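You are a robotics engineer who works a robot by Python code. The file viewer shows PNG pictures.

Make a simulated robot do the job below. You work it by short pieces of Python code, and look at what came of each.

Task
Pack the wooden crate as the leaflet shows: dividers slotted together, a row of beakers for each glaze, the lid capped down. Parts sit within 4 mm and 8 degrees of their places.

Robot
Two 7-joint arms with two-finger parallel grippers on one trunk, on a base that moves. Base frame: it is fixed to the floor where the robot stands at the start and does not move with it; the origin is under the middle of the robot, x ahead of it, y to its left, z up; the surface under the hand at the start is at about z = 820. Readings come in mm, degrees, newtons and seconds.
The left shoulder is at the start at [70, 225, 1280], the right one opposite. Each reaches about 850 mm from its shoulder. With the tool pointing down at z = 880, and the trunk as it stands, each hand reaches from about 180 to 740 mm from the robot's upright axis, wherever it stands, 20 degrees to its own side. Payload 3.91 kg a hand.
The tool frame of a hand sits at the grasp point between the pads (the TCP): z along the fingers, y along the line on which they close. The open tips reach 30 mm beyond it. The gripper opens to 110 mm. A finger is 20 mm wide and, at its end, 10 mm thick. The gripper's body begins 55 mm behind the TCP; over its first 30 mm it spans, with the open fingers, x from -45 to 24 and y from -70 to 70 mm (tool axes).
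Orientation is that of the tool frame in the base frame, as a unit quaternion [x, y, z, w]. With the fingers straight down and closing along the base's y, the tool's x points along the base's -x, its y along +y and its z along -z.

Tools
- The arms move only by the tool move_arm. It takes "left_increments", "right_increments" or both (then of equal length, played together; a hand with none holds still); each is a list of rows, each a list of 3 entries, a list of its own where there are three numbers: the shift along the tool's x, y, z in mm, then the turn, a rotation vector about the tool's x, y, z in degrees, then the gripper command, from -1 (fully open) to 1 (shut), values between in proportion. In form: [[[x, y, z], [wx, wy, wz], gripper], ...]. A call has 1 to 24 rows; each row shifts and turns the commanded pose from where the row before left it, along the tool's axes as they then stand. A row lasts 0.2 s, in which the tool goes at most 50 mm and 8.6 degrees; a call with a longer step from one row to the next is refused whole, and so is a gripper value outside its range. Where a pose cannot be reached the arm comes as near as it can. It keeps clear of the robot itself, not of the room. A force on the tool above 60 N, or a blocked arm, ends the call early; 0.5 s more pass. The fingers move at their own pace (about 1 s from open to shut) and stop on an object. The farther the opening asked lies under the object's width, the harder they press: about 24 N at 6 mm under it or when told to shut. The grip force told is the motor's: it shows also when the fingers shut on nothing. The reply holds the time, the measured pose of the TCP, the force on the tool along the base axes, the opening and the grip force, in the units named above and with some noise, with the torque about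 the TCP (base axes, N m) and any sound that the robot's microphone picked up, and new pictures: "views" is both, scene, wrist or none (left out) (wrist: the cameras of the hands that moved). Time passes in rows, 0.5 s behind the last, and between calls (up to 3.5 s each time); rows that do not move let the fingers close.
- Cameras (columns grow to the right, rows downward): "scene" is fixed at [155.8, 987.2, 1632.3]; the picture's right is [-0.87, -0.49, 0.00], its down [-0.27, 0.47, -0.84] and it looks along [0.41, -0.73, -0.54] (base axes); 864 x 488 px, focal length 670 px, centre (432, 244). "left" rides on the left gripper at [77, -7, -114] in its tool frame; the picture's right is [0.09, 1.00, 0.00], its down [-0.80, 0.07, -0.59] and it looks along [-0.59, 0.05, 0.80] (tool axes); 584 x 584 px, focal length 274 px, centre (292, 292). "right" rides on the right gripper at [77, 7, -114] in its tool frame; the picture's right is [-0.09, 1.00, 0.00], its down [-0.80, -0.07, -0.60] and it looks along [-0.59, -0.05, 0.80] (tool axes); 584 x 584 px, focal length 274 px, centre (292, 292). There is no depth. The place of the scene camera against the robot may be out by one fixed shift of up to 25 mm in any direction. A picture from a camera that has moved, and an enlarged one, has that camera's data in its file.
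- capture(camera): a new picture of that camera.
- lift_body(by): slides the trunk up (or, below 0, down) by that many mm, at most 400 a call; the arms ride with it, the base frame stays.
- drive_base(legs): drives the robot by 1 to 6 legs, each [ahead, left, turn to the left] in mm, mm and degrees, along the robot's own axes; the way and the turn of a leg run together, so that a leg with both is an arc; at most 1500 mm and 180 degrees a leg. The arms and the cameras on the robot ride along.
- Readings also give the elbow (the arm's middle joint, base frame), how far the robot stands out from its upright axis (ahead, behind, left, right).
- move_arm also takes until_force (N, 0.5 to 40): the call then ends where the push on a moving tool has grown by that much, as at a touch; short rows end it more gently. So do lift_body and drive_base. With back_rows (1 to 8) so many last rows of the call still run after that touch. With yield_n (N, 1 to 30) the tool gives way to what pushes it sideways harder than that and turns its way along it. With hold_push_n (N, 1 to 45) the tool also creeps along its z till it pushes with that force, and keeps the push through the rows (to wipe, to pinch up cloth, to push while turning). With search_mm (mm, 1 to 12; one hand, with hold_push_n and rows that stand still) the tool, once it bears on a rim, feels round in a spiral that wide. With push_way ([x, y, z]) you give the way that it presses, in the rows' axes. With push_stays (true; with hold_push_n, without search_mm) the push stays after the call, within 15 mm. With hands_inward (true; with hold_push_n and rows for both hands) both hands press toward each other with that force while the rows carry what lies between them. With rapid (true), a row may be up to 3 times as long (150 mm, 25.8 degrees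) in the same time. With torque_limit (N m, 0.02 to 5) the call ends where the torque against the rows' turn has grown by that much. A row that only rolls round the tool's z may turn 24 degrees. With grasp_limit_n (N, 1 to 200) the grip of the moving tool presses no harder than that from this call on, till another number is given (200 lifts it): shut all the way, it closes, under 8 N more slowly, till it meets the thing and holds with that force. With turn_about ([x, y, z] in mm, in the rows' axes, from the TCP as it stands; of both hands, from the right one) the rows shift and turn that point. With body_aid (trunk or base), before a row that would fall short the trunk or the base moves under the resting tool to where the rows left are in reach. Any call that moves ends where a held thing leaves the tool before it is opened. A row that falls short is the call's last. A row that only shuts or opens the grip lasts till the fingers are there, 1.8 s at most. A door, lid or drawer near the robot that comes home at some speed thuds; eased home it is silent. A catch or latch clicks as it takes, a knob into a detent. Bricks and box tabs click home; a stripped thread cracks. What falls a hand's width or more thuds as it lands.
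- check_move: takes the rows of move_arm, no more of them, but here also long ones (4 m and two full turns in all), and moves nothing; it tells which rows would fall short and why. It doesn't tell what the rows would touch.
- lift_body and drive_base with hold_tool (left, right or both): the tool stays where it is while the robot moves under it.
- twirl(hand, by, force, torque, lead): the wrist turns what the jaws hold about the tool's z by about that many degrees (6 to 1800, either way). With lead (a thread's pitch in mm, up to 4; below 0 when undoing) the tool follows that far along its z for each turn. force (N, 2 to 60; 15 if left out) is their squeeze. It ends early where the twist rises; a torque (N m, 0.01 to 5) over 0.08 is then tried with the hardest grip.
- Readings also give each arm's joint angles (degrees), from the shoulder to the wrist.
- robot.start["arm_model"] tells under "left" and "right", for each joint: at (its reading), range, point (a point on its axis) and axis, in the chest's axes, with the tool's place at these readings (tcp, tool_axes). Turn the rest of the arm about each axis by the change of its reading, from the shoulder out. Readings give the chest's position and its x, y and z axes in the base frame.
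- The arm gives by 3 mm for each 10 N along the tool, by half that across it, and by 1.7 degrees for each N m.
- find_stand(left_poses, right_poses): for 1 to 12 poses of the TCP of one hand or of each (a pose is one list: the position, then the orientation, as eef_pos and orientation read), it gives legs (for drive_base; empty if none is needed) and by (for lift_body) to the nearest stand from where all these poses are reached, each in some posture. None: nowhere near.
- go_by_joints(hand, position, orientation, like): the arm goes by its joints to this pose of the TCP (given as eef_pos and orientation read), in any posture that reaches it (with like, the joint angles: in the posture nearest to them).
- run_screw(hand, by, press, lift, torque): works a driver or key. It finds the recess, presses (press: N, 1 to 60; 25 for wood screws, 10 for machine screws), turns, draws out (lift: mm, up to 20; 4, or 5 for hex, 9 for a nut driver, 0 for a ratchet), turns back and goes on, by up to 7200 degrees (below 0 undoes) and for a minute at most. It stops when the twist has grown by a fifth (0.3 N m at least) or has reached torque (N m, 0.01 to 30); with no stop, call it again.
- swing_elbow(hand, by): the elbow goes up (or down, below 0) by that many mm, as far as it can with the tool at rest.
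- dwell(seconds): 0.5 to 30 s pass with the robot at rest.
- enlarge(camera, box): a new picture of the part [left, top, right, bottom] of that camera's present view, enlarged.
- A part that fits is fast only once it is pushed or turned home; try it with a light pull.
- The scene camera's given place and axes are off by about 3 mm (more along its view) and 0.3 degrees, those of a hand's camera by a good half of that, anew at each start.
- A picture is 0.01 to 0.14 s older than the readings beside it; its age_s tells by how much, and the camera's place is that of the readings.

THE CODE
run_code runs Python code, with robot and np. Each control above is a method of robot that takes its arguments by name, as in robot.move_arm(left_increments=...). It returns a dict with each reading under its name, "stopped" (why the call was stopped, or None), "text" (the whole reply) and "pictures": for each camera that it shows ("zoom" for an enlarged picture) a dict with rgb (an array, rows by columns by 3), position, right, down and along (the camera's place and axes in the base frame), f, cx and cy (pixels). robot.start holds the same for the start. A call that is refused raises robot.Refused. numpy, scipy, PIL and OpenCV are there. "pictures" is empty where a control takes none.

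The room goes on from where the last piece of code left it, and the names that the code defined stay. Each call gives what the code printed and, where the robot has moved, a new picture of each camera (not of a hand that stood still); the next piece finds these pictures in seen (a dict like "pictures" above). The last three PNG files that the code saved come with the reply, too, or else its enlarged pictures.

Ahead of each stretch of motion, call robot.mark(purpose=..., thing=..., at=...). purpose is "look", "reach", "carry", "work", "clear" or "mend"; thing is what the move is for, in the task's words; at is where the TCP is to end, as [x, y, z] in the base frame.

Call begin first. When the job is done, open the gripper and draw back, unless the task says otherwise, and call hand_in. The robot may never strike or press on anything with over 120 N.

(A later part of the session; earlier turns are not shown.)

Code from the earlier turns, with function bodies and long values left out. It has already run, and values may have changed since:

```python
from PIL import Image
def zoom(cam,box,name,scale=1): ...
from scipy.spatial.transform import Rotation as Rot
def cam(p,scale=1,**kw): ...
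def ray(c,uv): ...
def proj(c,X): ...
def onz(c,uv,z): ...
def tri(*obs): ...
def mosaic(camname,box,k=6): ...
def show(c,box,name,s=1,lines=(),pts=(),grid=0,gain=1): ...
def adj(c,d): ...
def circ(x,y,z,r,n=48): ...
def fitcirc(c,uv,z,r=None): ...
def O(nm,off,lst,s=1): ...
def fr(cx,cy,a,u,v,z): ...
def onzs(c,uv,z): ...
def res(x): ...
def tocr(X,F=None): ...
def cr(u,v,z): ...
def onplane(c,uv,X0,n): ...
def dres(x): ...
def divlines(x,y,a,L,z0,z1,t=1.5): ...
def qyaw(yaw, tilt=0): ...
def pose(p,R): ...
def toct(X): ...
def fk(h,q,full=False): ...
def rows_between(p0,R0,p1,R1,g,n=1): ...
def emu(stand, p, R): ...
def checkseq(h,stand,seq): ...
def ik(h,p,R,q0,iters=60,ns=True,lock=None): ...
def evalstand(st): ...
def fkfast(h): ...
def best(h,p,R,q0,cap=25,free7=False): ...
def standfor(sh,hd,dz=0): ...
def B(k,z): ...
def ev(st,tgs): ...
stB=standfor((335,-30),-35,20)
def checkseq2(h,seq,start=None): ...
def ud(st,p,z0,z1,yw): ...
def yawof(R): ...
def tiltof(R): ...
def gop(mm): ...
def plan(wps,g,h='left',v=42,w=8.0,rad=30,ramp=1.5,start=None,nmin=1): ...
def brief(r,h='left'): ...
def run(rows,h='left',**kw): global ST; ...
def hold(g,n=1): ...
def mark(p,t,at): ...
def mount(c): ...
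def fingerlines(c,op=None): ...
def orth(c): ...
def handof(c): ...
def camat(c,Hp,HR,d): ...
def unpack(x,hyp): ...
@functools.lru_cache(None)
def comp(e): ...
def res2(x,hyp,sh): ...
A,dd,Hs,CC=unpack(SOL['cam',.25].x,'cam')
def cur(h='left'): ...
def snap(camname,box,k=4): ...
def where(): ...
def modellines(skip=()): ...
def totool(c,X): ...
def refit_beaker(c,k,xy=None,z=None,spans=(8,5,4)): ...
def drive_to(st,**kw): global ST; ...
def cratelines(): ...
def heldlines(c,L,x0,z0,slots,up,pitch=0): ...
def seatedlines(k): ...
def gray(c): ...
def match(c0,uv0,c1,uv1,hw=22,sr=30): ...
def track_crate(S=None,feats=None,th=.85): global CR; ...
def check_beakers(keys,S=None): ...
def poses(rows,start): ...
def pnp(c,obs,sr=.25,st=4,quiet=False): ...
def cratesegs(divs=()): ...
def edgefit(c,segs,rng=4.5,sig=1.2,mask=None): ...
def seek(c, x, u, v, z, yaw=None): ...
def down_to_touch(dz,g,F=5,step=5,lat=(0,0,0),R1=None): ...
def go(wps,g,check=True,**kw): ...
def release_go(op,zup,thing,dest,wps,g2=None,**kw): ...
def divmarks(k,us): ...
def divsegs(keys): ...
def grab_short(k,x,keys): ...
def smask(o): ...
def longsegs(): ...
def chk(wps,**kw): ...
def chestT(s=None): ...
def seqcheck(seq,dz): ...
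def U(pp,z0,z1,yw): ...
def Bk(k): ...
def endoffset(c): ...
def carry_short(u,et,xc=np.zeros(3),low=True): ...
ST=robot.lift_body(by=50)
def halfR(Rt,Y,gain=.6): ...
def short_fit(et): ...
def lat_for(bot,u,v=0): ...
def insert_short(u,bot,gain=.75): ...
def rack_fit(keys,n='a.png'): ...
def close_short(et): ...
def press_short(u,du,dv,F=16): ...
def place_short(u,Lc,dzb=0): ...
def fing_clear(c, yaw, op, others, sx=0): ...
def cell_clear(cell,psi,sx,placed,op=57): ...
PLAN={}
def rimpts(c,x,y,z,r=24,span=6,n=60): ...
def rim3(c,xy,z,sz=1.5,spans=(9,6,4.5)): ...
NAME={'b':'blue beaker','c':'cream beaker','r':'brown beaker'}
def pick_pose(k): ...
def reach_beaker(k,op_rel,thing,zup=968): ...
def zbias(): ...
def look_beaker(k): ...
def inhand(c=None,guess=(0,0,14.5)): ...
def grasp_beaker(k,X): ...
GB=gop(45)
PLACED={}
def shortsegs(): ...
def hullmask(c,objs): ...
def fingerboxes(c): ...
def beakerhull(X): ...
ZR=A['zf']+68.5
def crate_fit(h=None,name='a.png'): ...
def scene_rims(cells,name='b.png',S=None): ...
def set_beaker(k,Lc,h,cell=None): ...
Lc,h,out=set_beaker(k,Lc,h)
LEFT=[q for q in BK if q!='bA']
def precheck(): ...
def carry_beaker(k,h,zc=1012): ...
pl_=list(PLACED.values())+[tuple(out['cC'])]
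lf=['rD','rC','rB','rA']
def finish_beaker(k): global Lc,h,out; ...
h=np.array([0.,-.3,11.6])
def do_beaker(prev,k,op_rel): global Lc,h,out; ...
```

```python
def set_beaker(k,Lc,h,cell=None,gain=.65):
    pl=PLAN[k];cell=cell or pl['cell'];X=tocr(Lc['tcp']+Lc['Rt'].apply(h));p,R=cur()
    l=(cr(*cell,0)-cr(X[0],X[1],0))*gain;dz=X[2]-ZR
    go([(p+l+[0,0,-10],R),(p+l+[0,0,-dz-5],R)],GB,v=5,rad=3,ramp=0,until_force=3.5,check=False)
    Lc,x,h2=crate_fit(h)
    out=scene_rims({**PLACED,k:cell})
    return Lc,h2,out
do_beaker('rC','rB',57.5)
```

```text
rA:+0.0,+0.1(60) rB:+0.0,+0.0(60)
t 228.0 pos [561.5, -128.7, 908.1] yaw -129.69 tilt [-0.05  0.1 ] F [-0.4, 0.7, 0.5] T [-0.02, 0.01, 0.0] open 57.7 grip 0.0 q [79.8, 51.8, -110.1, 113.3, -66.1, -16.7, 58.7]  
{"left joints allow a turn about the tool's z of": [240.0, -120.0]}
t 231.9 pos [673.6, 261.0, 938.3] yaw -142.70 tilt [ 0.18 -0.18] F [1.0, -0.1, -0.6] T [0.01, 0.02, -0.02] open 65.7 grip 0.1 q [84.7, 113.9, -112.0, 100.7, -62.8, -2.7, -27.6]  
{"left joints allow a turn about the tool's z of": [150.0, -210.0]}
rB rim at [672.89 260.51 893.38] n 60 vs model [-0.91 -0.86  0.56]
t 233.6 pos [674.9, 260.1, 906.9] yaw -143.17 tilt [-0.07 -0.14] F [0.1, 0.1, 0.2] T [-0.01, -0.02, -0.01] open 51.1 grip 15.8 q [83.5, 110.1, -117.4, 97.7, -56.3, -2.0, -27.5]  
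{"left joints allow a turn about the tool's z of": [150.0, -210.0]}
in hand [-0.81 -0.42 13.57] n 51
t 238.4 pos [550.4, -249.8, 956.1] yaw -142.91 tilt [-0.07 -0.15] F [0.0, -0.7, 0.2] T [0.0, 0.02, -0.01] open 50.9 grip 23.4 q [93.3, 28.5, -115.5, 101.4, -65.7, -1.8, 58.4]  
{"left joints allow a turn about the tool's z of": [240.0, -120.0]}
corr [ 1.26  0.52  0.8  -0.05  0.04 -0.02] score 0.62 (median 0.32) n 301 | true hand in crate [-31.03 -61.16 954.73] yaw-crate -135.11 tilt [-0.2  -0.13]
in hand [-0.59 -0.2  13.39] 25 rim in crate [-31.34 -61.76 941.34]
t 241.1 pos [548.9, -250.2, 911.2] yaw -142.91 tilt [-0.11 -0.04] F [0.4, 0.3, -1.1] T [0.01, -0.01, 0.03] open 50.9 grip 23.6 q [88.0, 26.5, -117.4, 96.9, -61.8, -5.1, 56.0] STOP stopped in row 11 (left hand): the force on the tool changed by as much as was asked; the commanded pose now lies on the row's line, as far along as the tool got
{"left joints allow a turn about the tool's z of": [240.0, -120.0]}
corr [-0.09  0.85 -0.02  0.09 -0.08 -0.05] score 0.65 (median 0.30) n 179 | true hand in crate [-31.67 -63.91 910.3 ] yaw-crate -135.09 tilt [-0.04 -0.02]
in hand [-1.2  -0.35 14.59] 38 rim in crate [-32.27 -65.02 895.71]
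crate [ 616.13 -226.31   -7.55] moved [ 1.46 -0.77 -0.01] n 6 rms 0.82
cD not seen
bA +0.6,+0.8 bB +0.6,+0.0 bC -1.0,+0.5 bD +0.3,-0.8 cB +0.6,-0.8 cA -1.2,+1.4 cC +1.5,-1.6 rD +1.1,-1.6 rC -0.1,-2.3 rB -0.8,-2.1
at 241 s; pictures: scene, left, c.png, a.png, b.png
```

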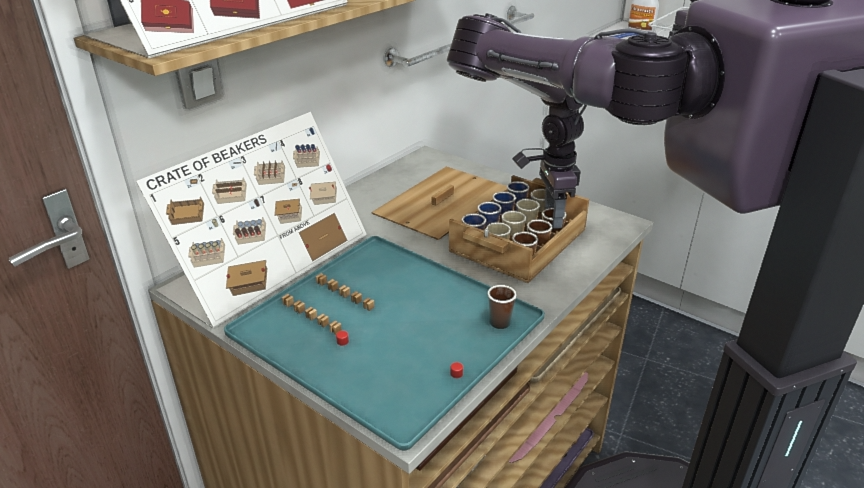

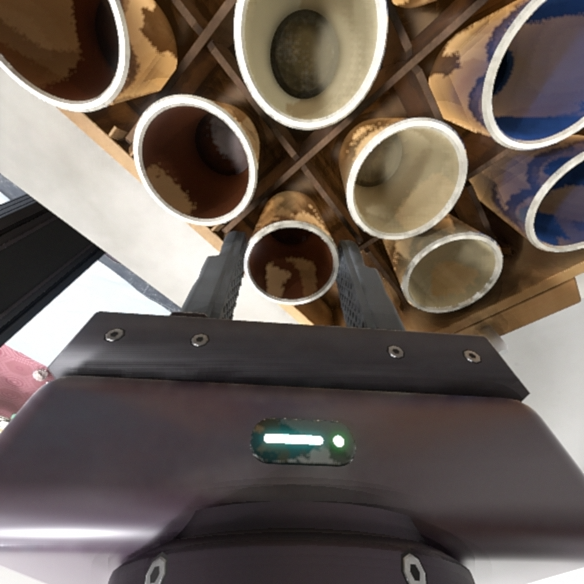

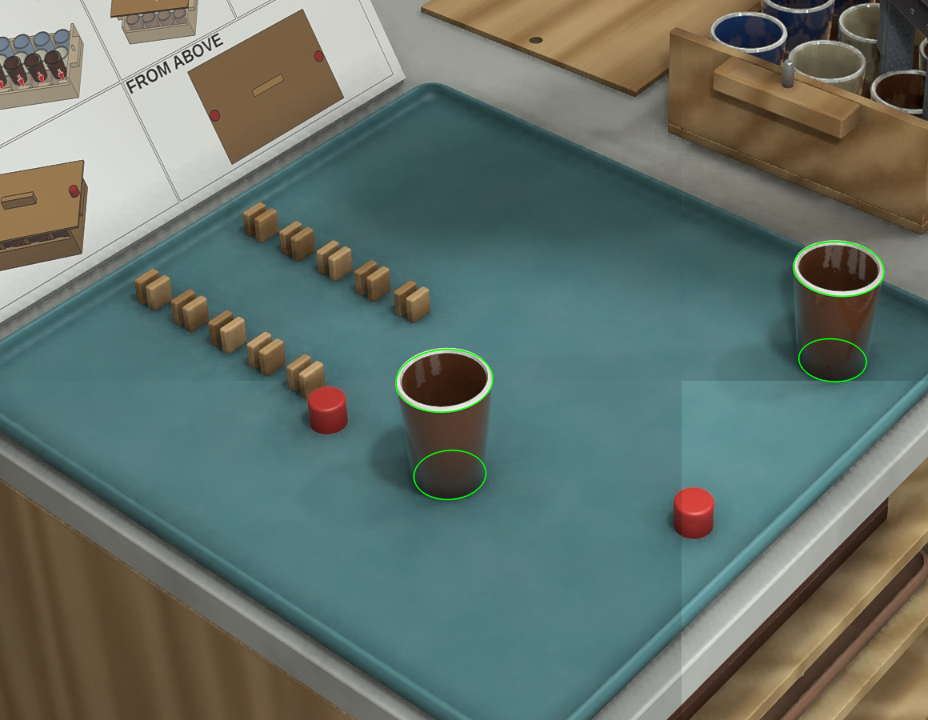

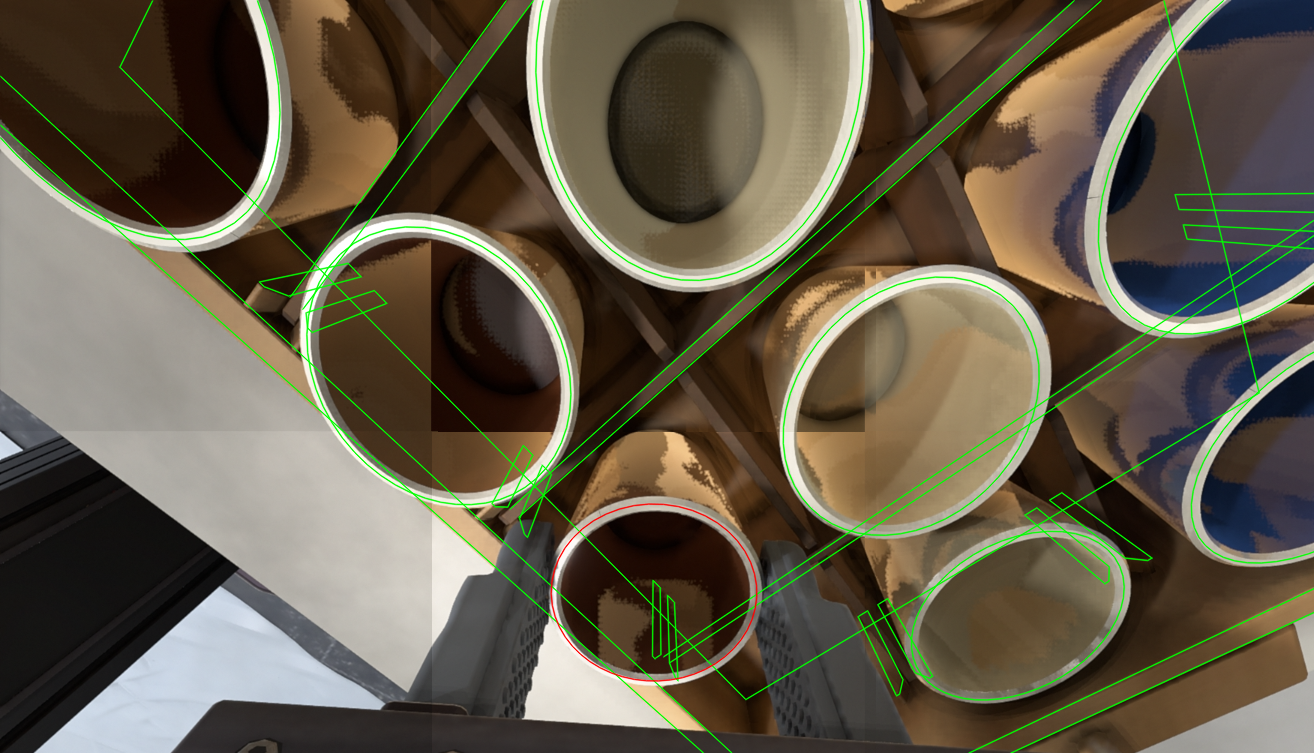

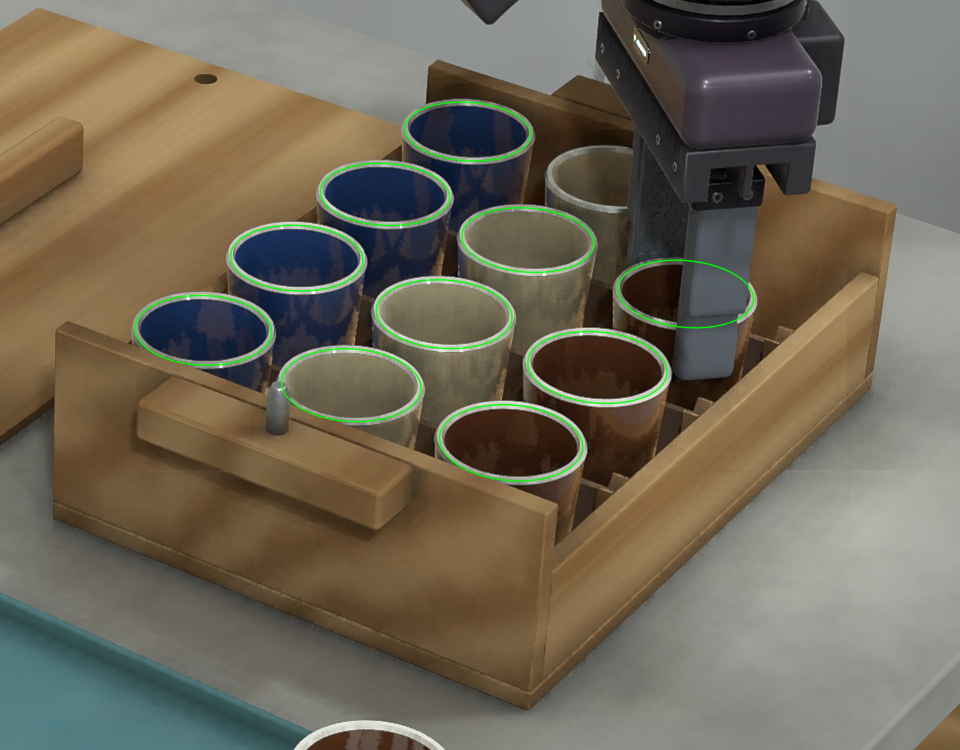

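```python
p,R=cur();T,R1=pick_pose('rA');Tc=cr(-94.5,-63,0)
def P3(X,z): return [X[0],X[1],z]
seq=[(P3(p,968),-143),(P3(T,965),-66),(P3(T,907),-66),(P3(T,945),-66),(P3(T+[45,-65,0],1012),-66),(P3(Tc,1012),-66),(P3(Tc,910),-66),(P3(Tc,968),-66)]
print(seqcheck(seq,0))
seq2=seq[:3]+[(P3(T,1012),-66)]+seq[5:]
print(seqcheck(seq2,0))
print(robot.check_move(left_increments=plan([(P3(p,968),R),(P3(T,965),R1),(P3(T,937),R1)],0,rad=[22,18],v=40))['text'])
print(ST['robot x, y, heading'],toct(np.r_[ST['robot x, y, heading'][:2],0]),ST['chest position'])
```

```text
ok
row 4 (row 4: joint 4, 5 at its end (1 is at the shoulder); short by 13.0 mm and 0
every row is in reach
[142.7, -55.1, -39.4] [149.7  -31.45   0.  ] [144.9, -57.4, 1330.5]
at 241 s; pictures: scene
```

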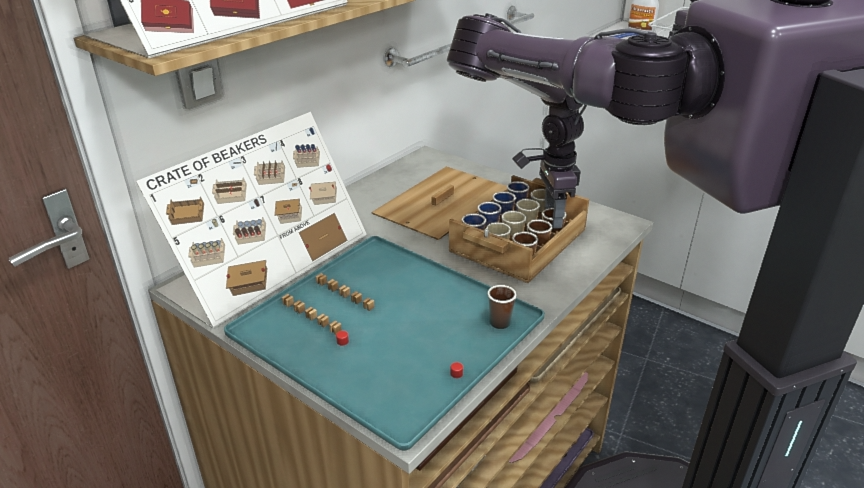

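```python
pl_=list(PLACED.values())+[tuple(out['rB'])]
print([(psi,round(cell_clear((-94.2,-63.2),psi,-4.5,pl_,57),1)) for psi in range(-62,-52)])
PLAN['rA'].update(psi=-56.5,sx=-4.5,yaw=-64.,via=np.array([45,-65.]))
do_beaker('rB','rA',60.5)
```

```text
[(-62, np.float64(2.0)), (-61, np.float64(2.6)), (-60, np.float64(3.1)), (-59, np.float64(3.6)), (-58, np.float64(4.2)), (-57, np.float64(4.7)), (-56, np.float64(4.2)), (-55, np.float64(3.7)), (-54, np.float64(3.2)), (-53, np.float64(2.7))]
rA:+0.0,+0.1(59)
t 241.8 pos [548.7, -250.2, 911.6] yaw -142.91 tilt [-0.11 -0.04] F [0.0, 1.0, 0.6] T [-0.02, -0.02, 0.02] open 60.9 grip 0.1 q [88.0, 26.5, -117.3, 96.9, -61.9, -5.0, 56.0]  
{"left joints allow a turn about the tool's z of": [240.0, -120.0]}
t 245.6 pos [527.5, 71.7, 935.4] yaw -64.27 tilt [-0.25  0.02] F [-0.6, 0.0, 0.0] T [0.0, -0.02, -0.03] open 65.9 grip 0.1 q [86.6, 101.3, -122.7, 136.2, -62.8, -24.7, 93.8]  
{"left joints allow a turn about the tool's z of": [260.0, -80.0]}
rA rim at [528.1   67.37 892.44] n 60 vs model [-1.3   0.3  -0.39]
t 247.9 pos [526.8, 70.9, 908.9] yaw -63.85 tilt [-0.02 -0.26] F [-0.1, -0.4, -0.1] T [0.03, 0.0, -0.01] open 50.7 grip 22.9 q [77.1, 96.8, -120.3, 132.7, -54.2, -26.4, 92.2]  
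{"left joints allow a turn about the tool's z of": [260.0, -80.0]}
in hand [-4.91 -0.01 15.55] n 54
t 252.0 pos [536.7, -310.4, 952.6] yaw -64.42 tilt [ 0.33 -0.34] F [0.0, 0.0, -1.2] T [0.02, -0.01, 0.01] open 50.7 grip 23.4 q [93.0, 16.8, -115.5, 90.5, -65.1, 2.1, 138.6]  
{"left joints allow a turn about the tool's z of": [330.0, -40.0]}
corr [ 0.66 -0.77  0.95 -0.   -0.07  0.14] score 0.66 (median 0.38) n 305 | true hand in crate [-93.09 -66.46 951.89] yaw-crate -56.62 tilt [ 0.3  -0.33]
in hand [-4.87 -0.05 15.49] 37 rim in crate [-97.26 -63.73 936.43]
t 254.8 pos [535.9, -308.9, 911.7] yaw -64.42 tilt [ 0.19 -0.12] F [0.3, 0.0, -1.5] T [0.02, -0.01, -0.01] open 50.7 grip 24.4 q [88.2, 15.2, -117.3, 86.4, -61.9, -0.6, 136.5] STOP stopped in row 10 (left hand): the force on the tool changed by as much as was asked; the commanded pose now lies on the row's line, as far along as the tool got
{"left joints allow a turn about the tool's z of": [320.0, -40.0]}
corr [ 0.4   0.09  0.84  0.03 -0.02 -0.01] score 0.60 (median 0.37) n 261 | true hand in crate [-92.68 -67.5  911.66] yaw-crate -56.65 tilt [ 0.19 -0.14]
in hand [-5.    0.07 15.64] 59 rim in crate [-96.85 -64.64 896.03]
crate [ 616.1  -226.36   -7.58] moved [ 1.43 -0.82 -0.04] n 4 rms 0.23
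bA +0.7,+0.9 bB +0.7,+0.1 bC -0.9,+0.6 bD +0.3,-0.9 cD +0.8,-1.3 cB +0.7,-0.8 cA -1.1,+1.5 cC +1.5,-1.7 rD +1.1,-1.6 rC -0.1,-2.3 rB +0.0,-2.5 rA -1.5,-2.4
at 255 s; pictures: scene, left, c.png, a.png, b.png
```

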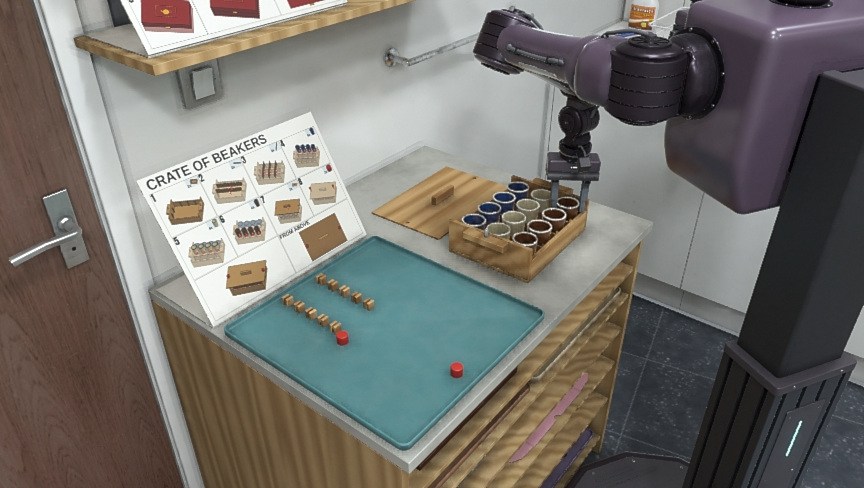

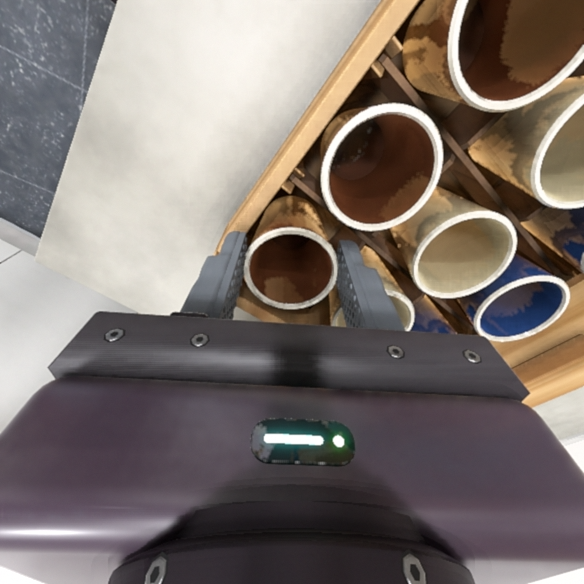

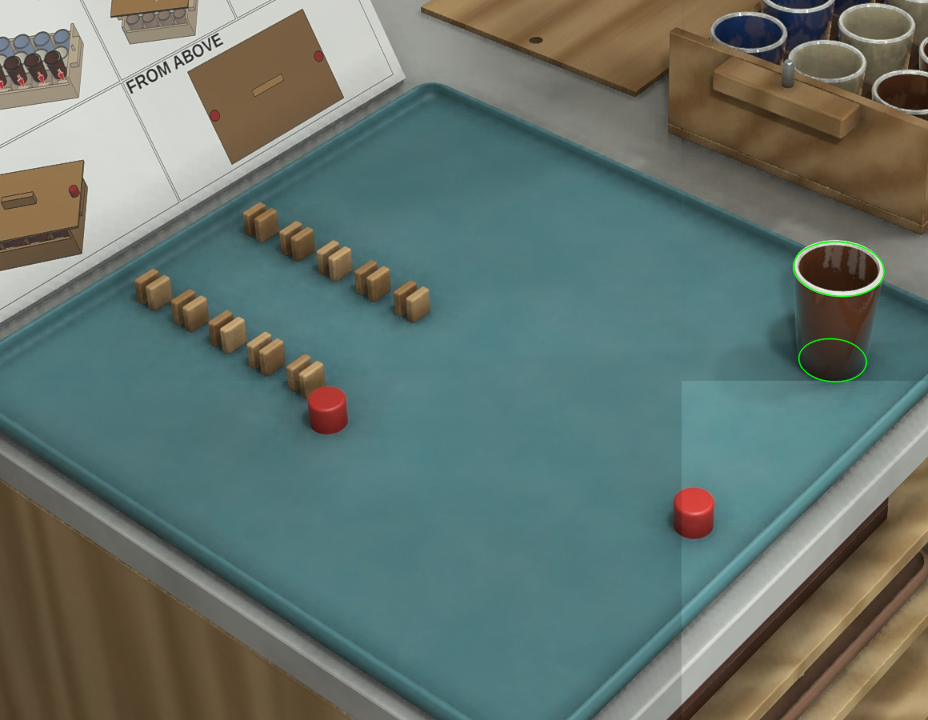

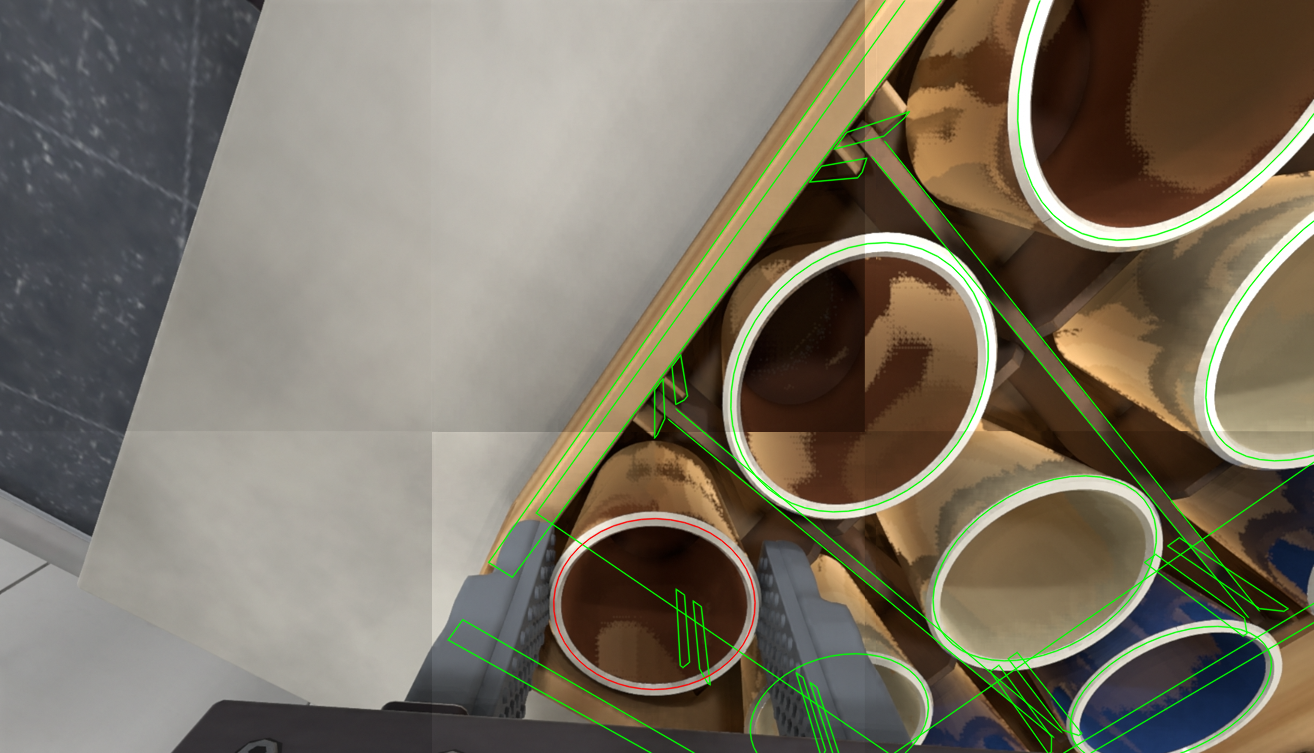

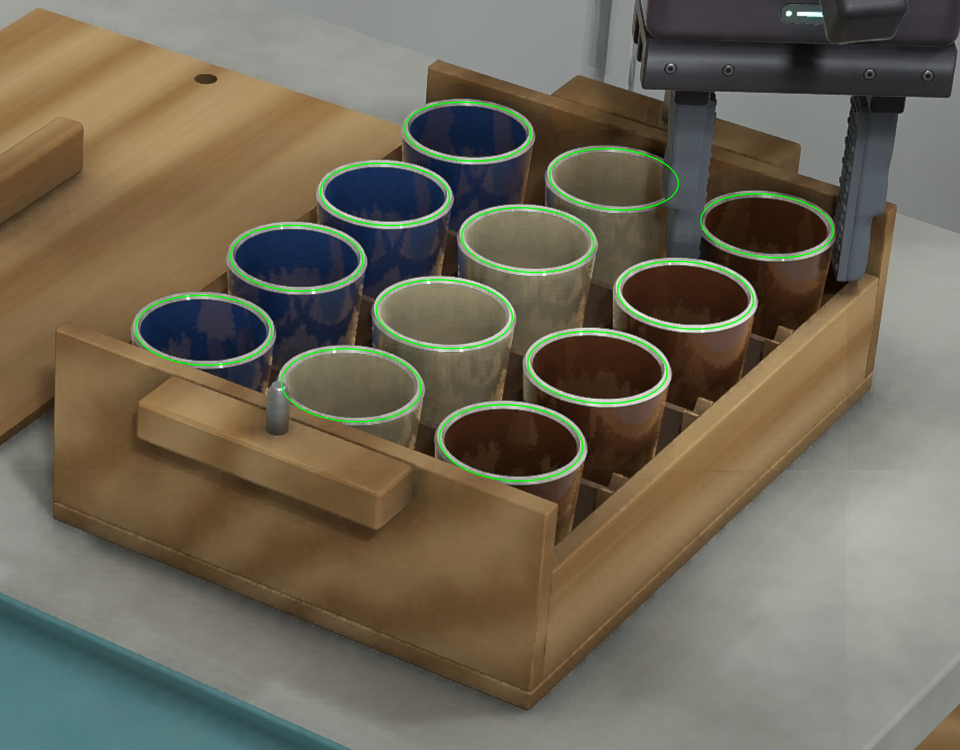

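```python
p,R=cur();l=cr(1.7,1.5,0)-cr(0,0,0)
go([(p+l*.3+[0,0,2],R),(p+l+[0,0,2],R),(p+l+[0,0,-3],R)],GB,v=2,rad=.6,ramp=0,until_force=3.5,check=False)
Lc,x,h=crate_fit(h);out=scene_rims({**PLACED,'rA':(-94.5,-63)})
```

```text
t 256.4 pos [540.1, -305.4, 912.5] yaw -64.27 tilt [ 0.33 -0.34] F [0.7, 0.6, -0.7] T [0.03, -0.03, -0.02] open 50.7 grip 23.6 q [88.2, 15.9, -117.2, 86.6, -61.9, -0.7, 136.1] STOP stopped in row 5 (left hand): the force on the tool changed by as much as was asked; the commanded pose now lies on the row's line, as far along as the tool got
{"left joints allow a turn about the tool's z of": [320.0, -40.0]}
corr [ 0.19 -0.96  0.83 -0.03 -0.06  0.03] score 0.61 (median 0.37) n 258 | true hand in crate [-89.77 -64.46 911.76] yaw-crate -56.60 tilt [ 0.2  -0.23]
in hand [-5.02  0.07 15.68] 60 rim in crate [-93.98 -61.58 896.11]
crate [ 616.16 -226.43   -7.53] moved [ 1.49 -0.88  0.01] n 5 rms 0.55
bA +0.7,+0.7 bB +0.7,-0.0 bC -0.9,+0.5 bD +0.3,-0.9 cD +0.9,-1.4 cB +0.7,-0.8 cA -1.0,+1.4 cC +1.6,-1.7 rD +1.2,-1.7 rC +0.0,-2.3 rB +0.1,-2.6 rA +1.3,+0.6
at 256 s; pictures: scene, left, a.png, b.png
```

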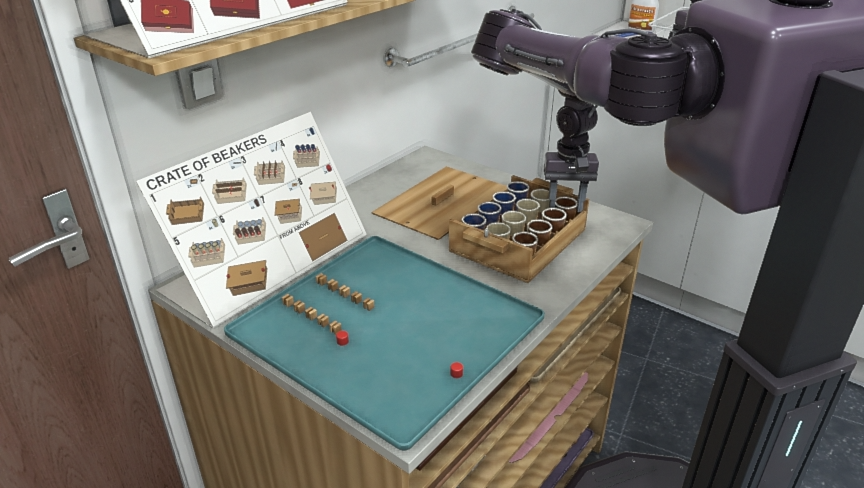

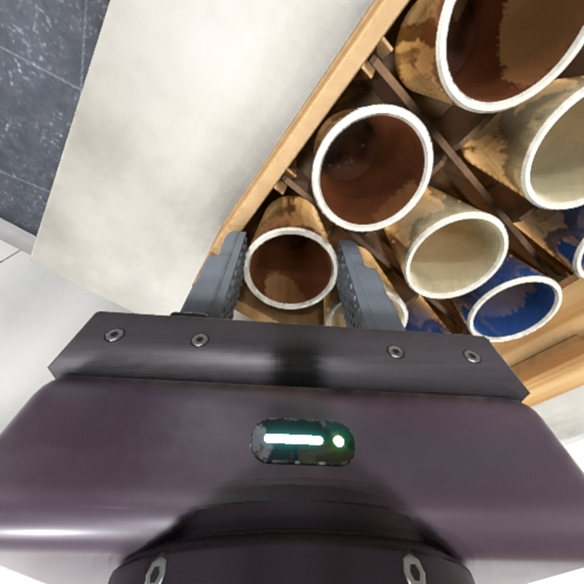

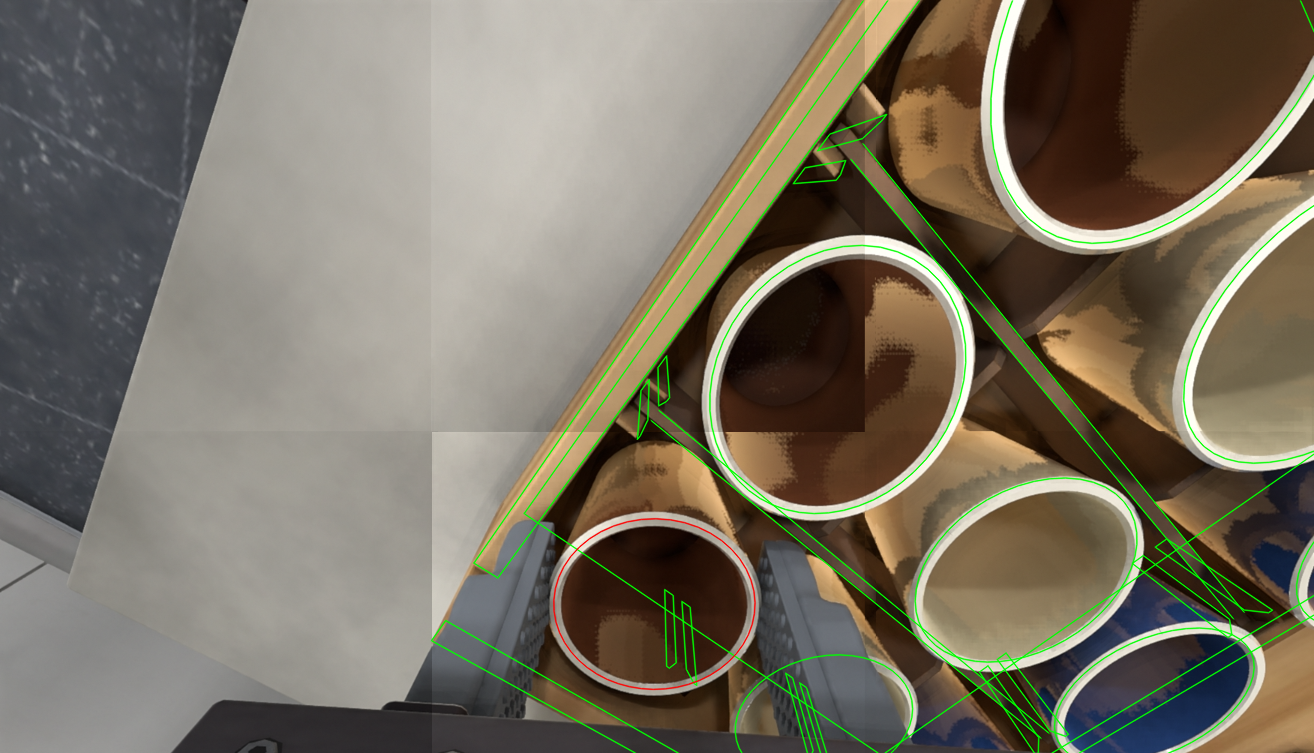

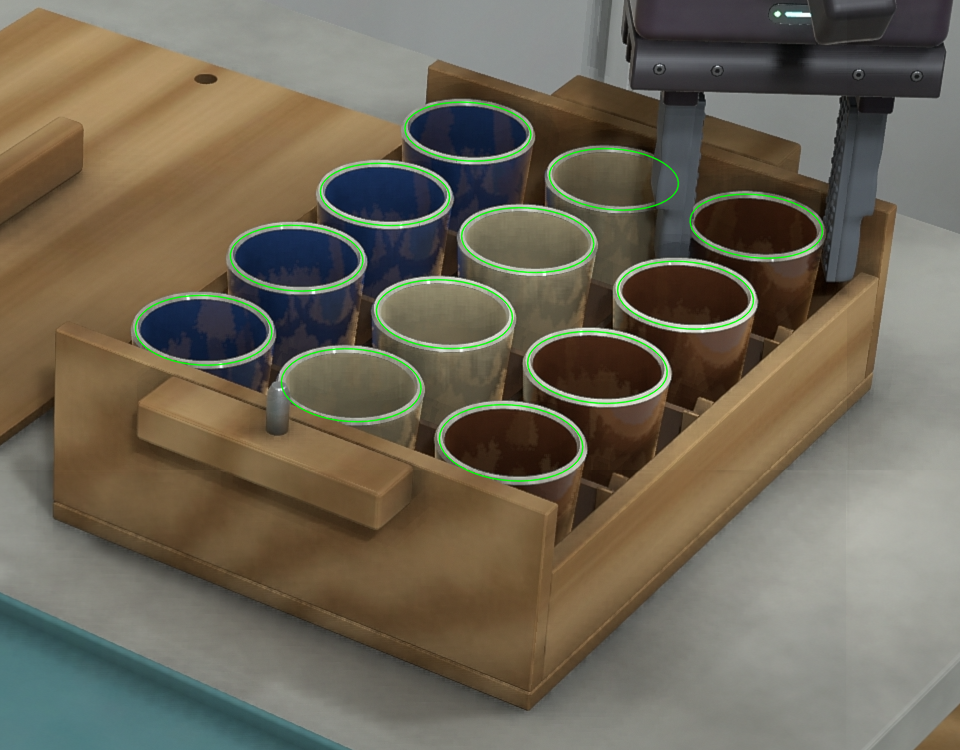

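```python
r=robot.capture(camera='scene');Image.fromarray(r['pictures']['scene']['rgb']).resize((1728,976),Image.LANCZOS).save('s.png')
r=robot.capture(camera='left');Image.fromarray(r['pictures']['left']['rgb']).save('l.png')
r=robot.capture(camera='right');Image.fromarray(r['pictures']['right']['rgb']).save('r.png')
```

```text
at 256 s; pictures: s.png, l.png, r.png
```

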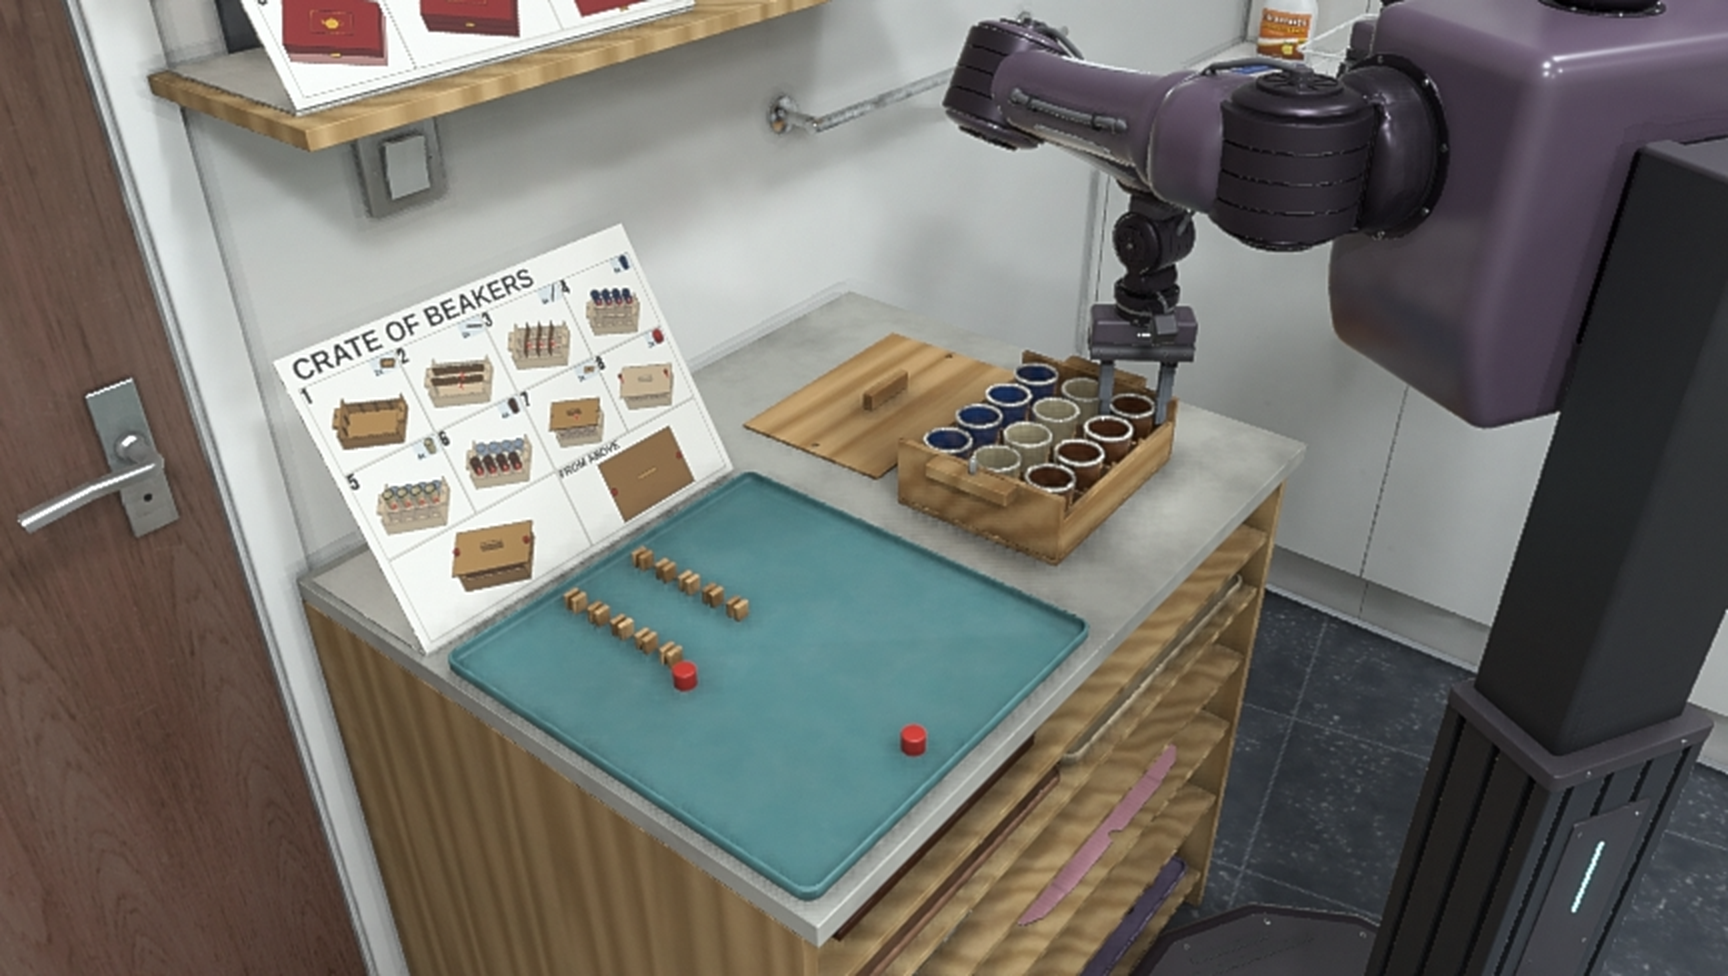

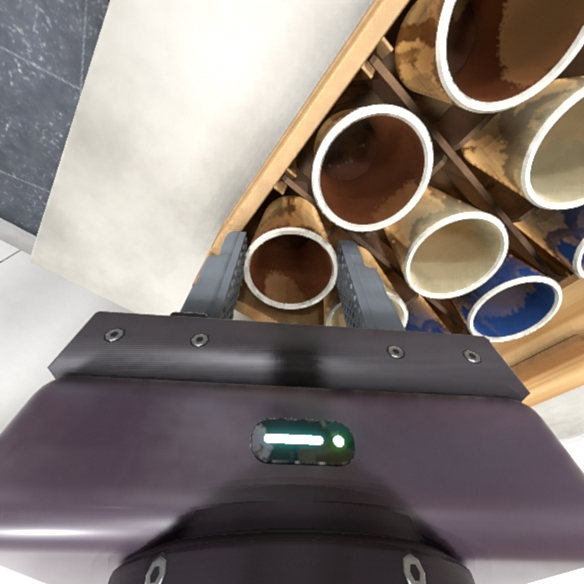

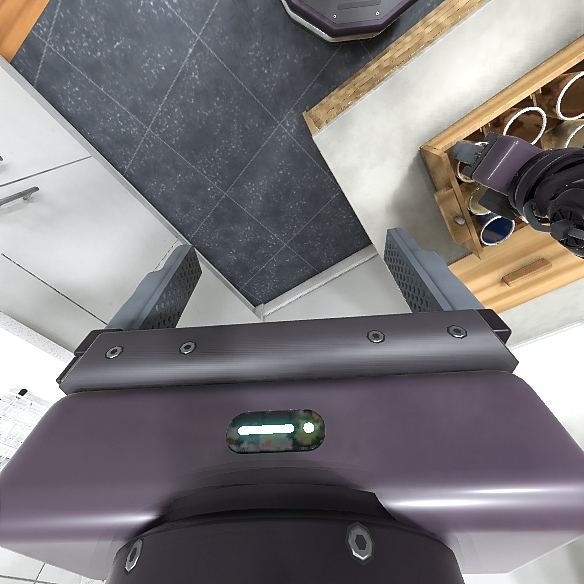

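```python
def emu2(stand,p,R,dz):
    x,y,hd=ST['robot x, y, heading'];b=fr(0,0,-9.25,stand[1],stand[0],0);Rz=Rot.from_euler('z',hd-stand[2],degrees=True)
    return Rz.apply(np.array(p,float)-b)+[x,y,-dz],Rz*R
def seq2(stand,seq,dz):
    p0,R0=cur();rows=rows_between(p0,R0,p0+[0,0,70],R0,1);p0=p0+[0,0,70]
    for pp,yw in seq:
        p1,R1=emu2(stand,pp,qyaw(yw),dz);rows+=rows_between(p0,R0,p1,R1,1);p0,R0=p1,R1
    t=robot.check_move(left_increments=rows)['text'];return 'ok' if 'every row' in t else t[:300]
Y=-97.5
for dz in (0,-30):
    print(dz,'lid',seq2(stB,[((855,-304,930),Y),((855,-304,855),Y),((855,-304,975),Y),(cr(0,0,975),Y),(cr(0,0,930),Y)],dz))
    print(dz,'cap',seq2(stB,[(cr(0,0,975),Y),((758,257,930),Y),((758,257,855),Y),((758,257,975),Y),(cr(141.9,0,975),Y),(cr(141.9,0,930),Y),(cr(141.9,0,975),Y),((537,229,930),Y),((537,229,855),Y),((537,229,975),Y),(cr(-141.9,0,975),Y),(cr(-141.9,0,930),Y)],dz))
c=snap('scene',(360,150,600,290),6)
print(c['rgb'].shape,c['f'],c['cx'],c['cy'])
def lidlines(L=None,z=None):
    L=L or (A['lx'],A['ly'],A['la']);z=z or A['zl'];F=lambda u,v,w=0:fr(L[0],L[1],L[2],u,v,z+w)
    a,b=A['La'],A['Wa']
    out=[[F(-a,-b),F(a,-b),F(a,b),F(-a,b),F(-a,-b)]]
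    for s in(-1,1): out.append([F(s*141.9+5*np.cos(t),5*np.sin(t)) for t in np.linspace(0,2*np.pi,25)])
    return out
show(c,(0,0,1440,840),'a.png',1,lines=lidlines(),grid=100)
show(c,(380,150,660,380),'b.png',4,grid=20)
SL=c
```

```text
0 lid ok
0 cap ok
-30 lid ok
-30 cap ok
(840, 1440, 3) 4022.3999999999996 432.0 564.0
at 256 s; pictures: scene, a.png, b.png
```

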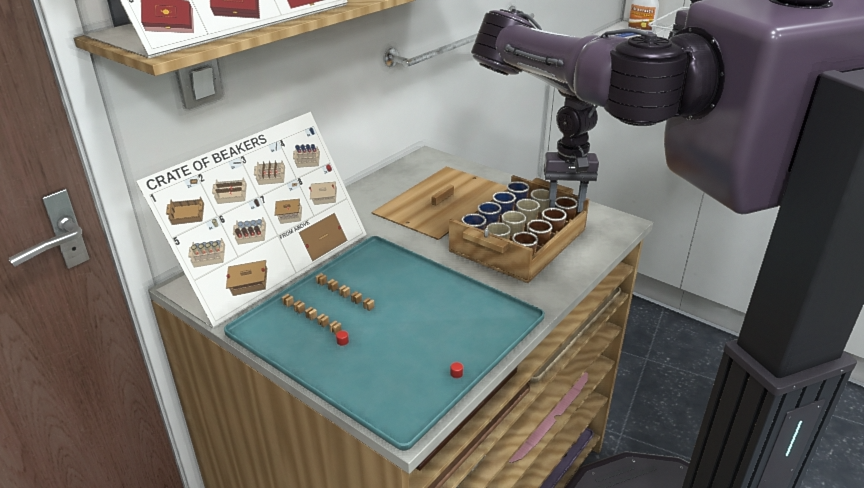

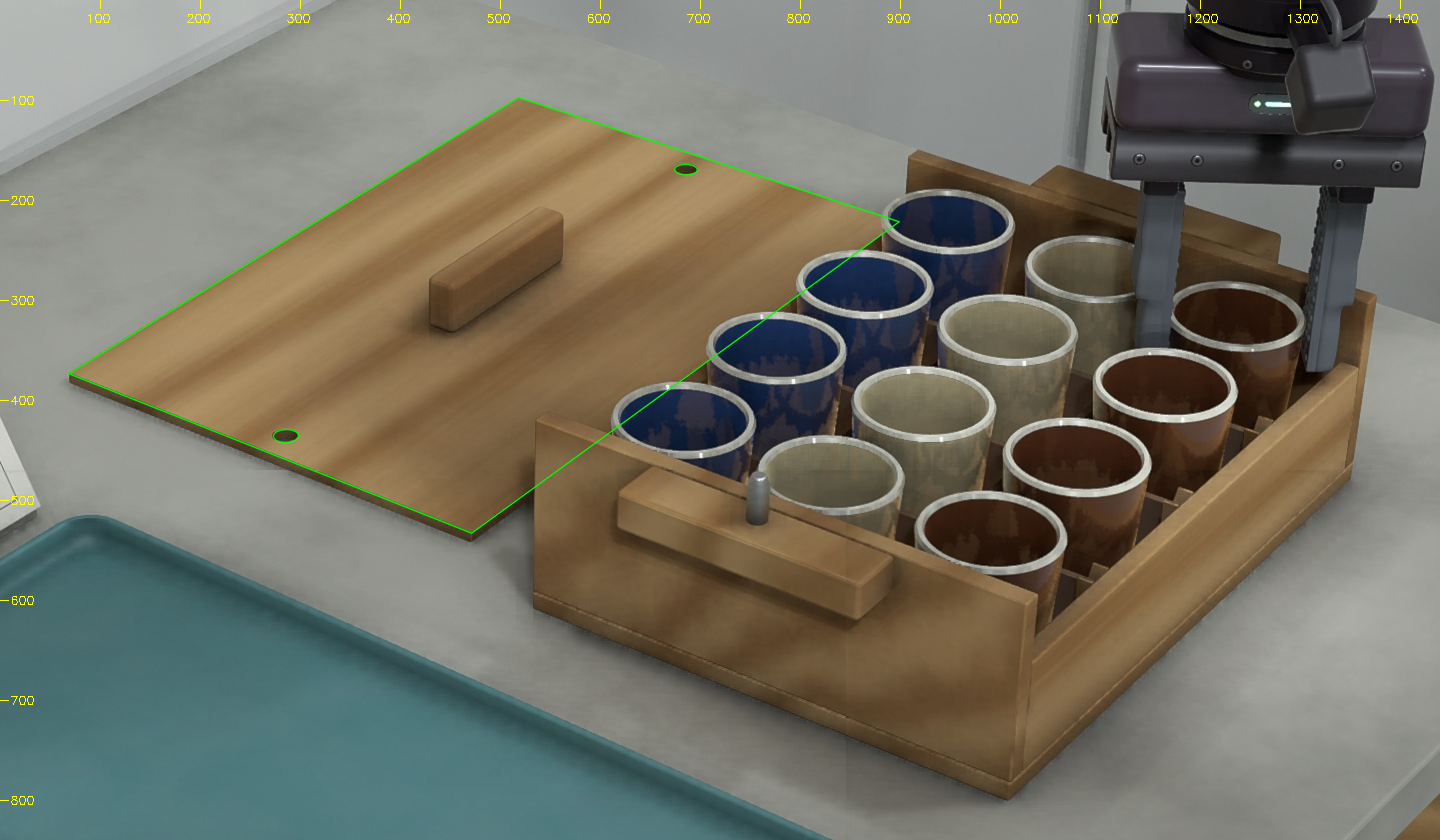

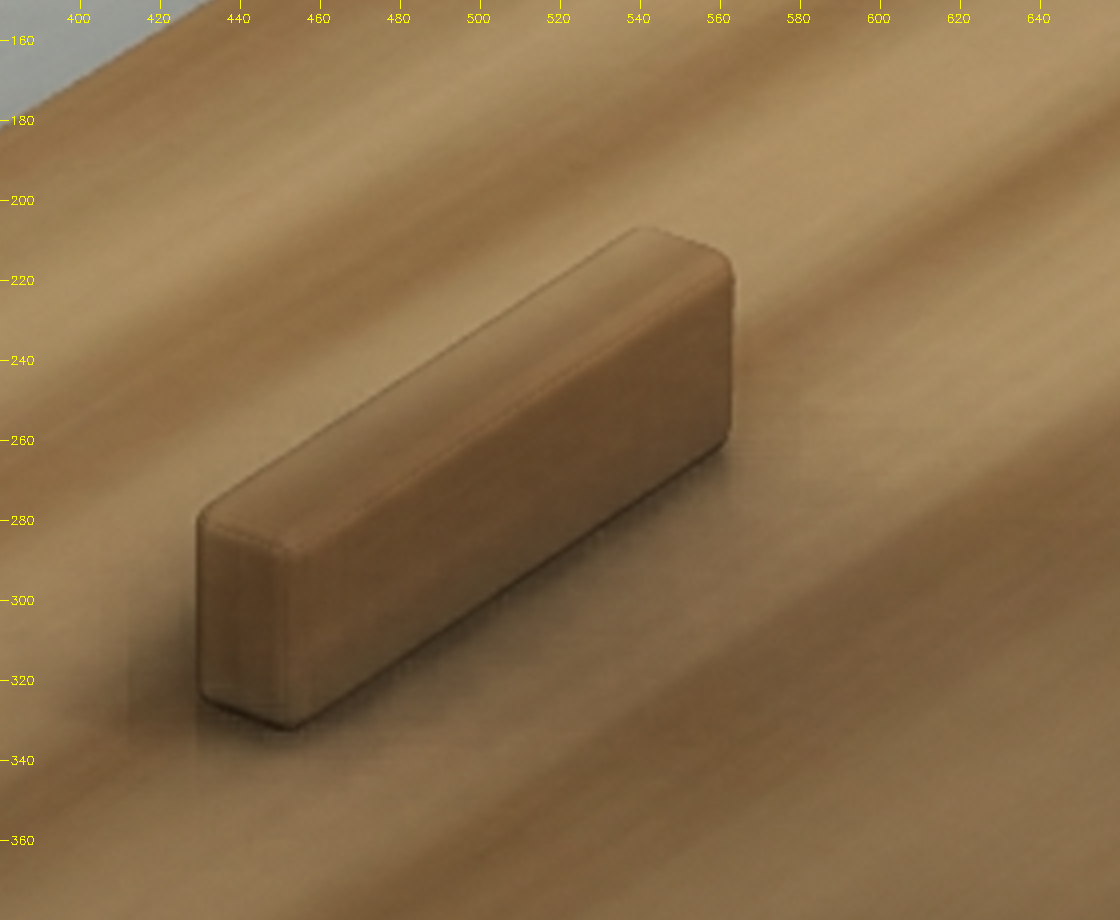

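```python
def tolid(X,L=None):
    L=L or (A['lx'],A['ly'],A['la']);a=np.radians(L[2]);d=np.array(X[:2])-L[:2]
    return np.array([-d[0]*np.sin(a)+d[1]*np.cos(a),d[0]*np.cos(a)+d[1]*np.sin(a),X[2]])
for uv in [(428.5,324.5),(452,334.5),(563.5,260)]:
    print(tolid(onz(SL,uv,A['zl'])).round(1))
for h in (22,24,26):
    print(h,[tolid(onz(SL,uv,A['zl']+h)).round(1) for uv in [(428.5,277),(541,205),(564.5,213)]])
F=lambda u,v,w=0:fr(A['lx'],A['ly'],A['la'],u,v,A['zl']+w)
def boxl(F,a,b,h):
    return [[F(-a,-b,w),F(a,-b,w),F(a,b,w),F(-a,b,w),F(-a,-b,w)] for w in(0,h)]+[[F(s*a,t*b,0),F(s*a,t*b,h)] for s in(-1,1) for t in(-1,1)]
show(SL,(380,150,660,380),'b.png',4,lines=boxl(F,40,6,22))
show(SL,(700,440,820,550),'a.png',8,grid=20,lines=[circ(*cr(141.9,0,z),4) if False else [cr(141.9+4*np.cos(t),4*np.sin(t),z) for t in np.linspace(0,6.29,25)] for z in(900.3,919.5)])
c=snap('scene',(320,320,480,390),6);show(c,(0,0,960,420),'c.png',1.5,grid=50);SC=c
```

```text
[ 37.    8.3 823.6]
[ 37.9  -4.5 823.6]
[-41.6  -4.5 823.6]
22 [array([ 36.5,   8.6, 845.6]), array([-42.4,   8.1, 845.6]), array([-42.4,  -4. , 845.6])]
24 [array([ 39.4,   6.4, 847.6]), array([-39.3,   5.9, 847.6]), array([-39.3,  -6.2, 847.6])]
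26 [array([ 42.3,   4.2, 849.6]), array([-36.2,   3.7, 849.6]), array([-36.2,  -8.3, 849.6])]
at 256 s; pictures: b.png, a.png, c.png
```

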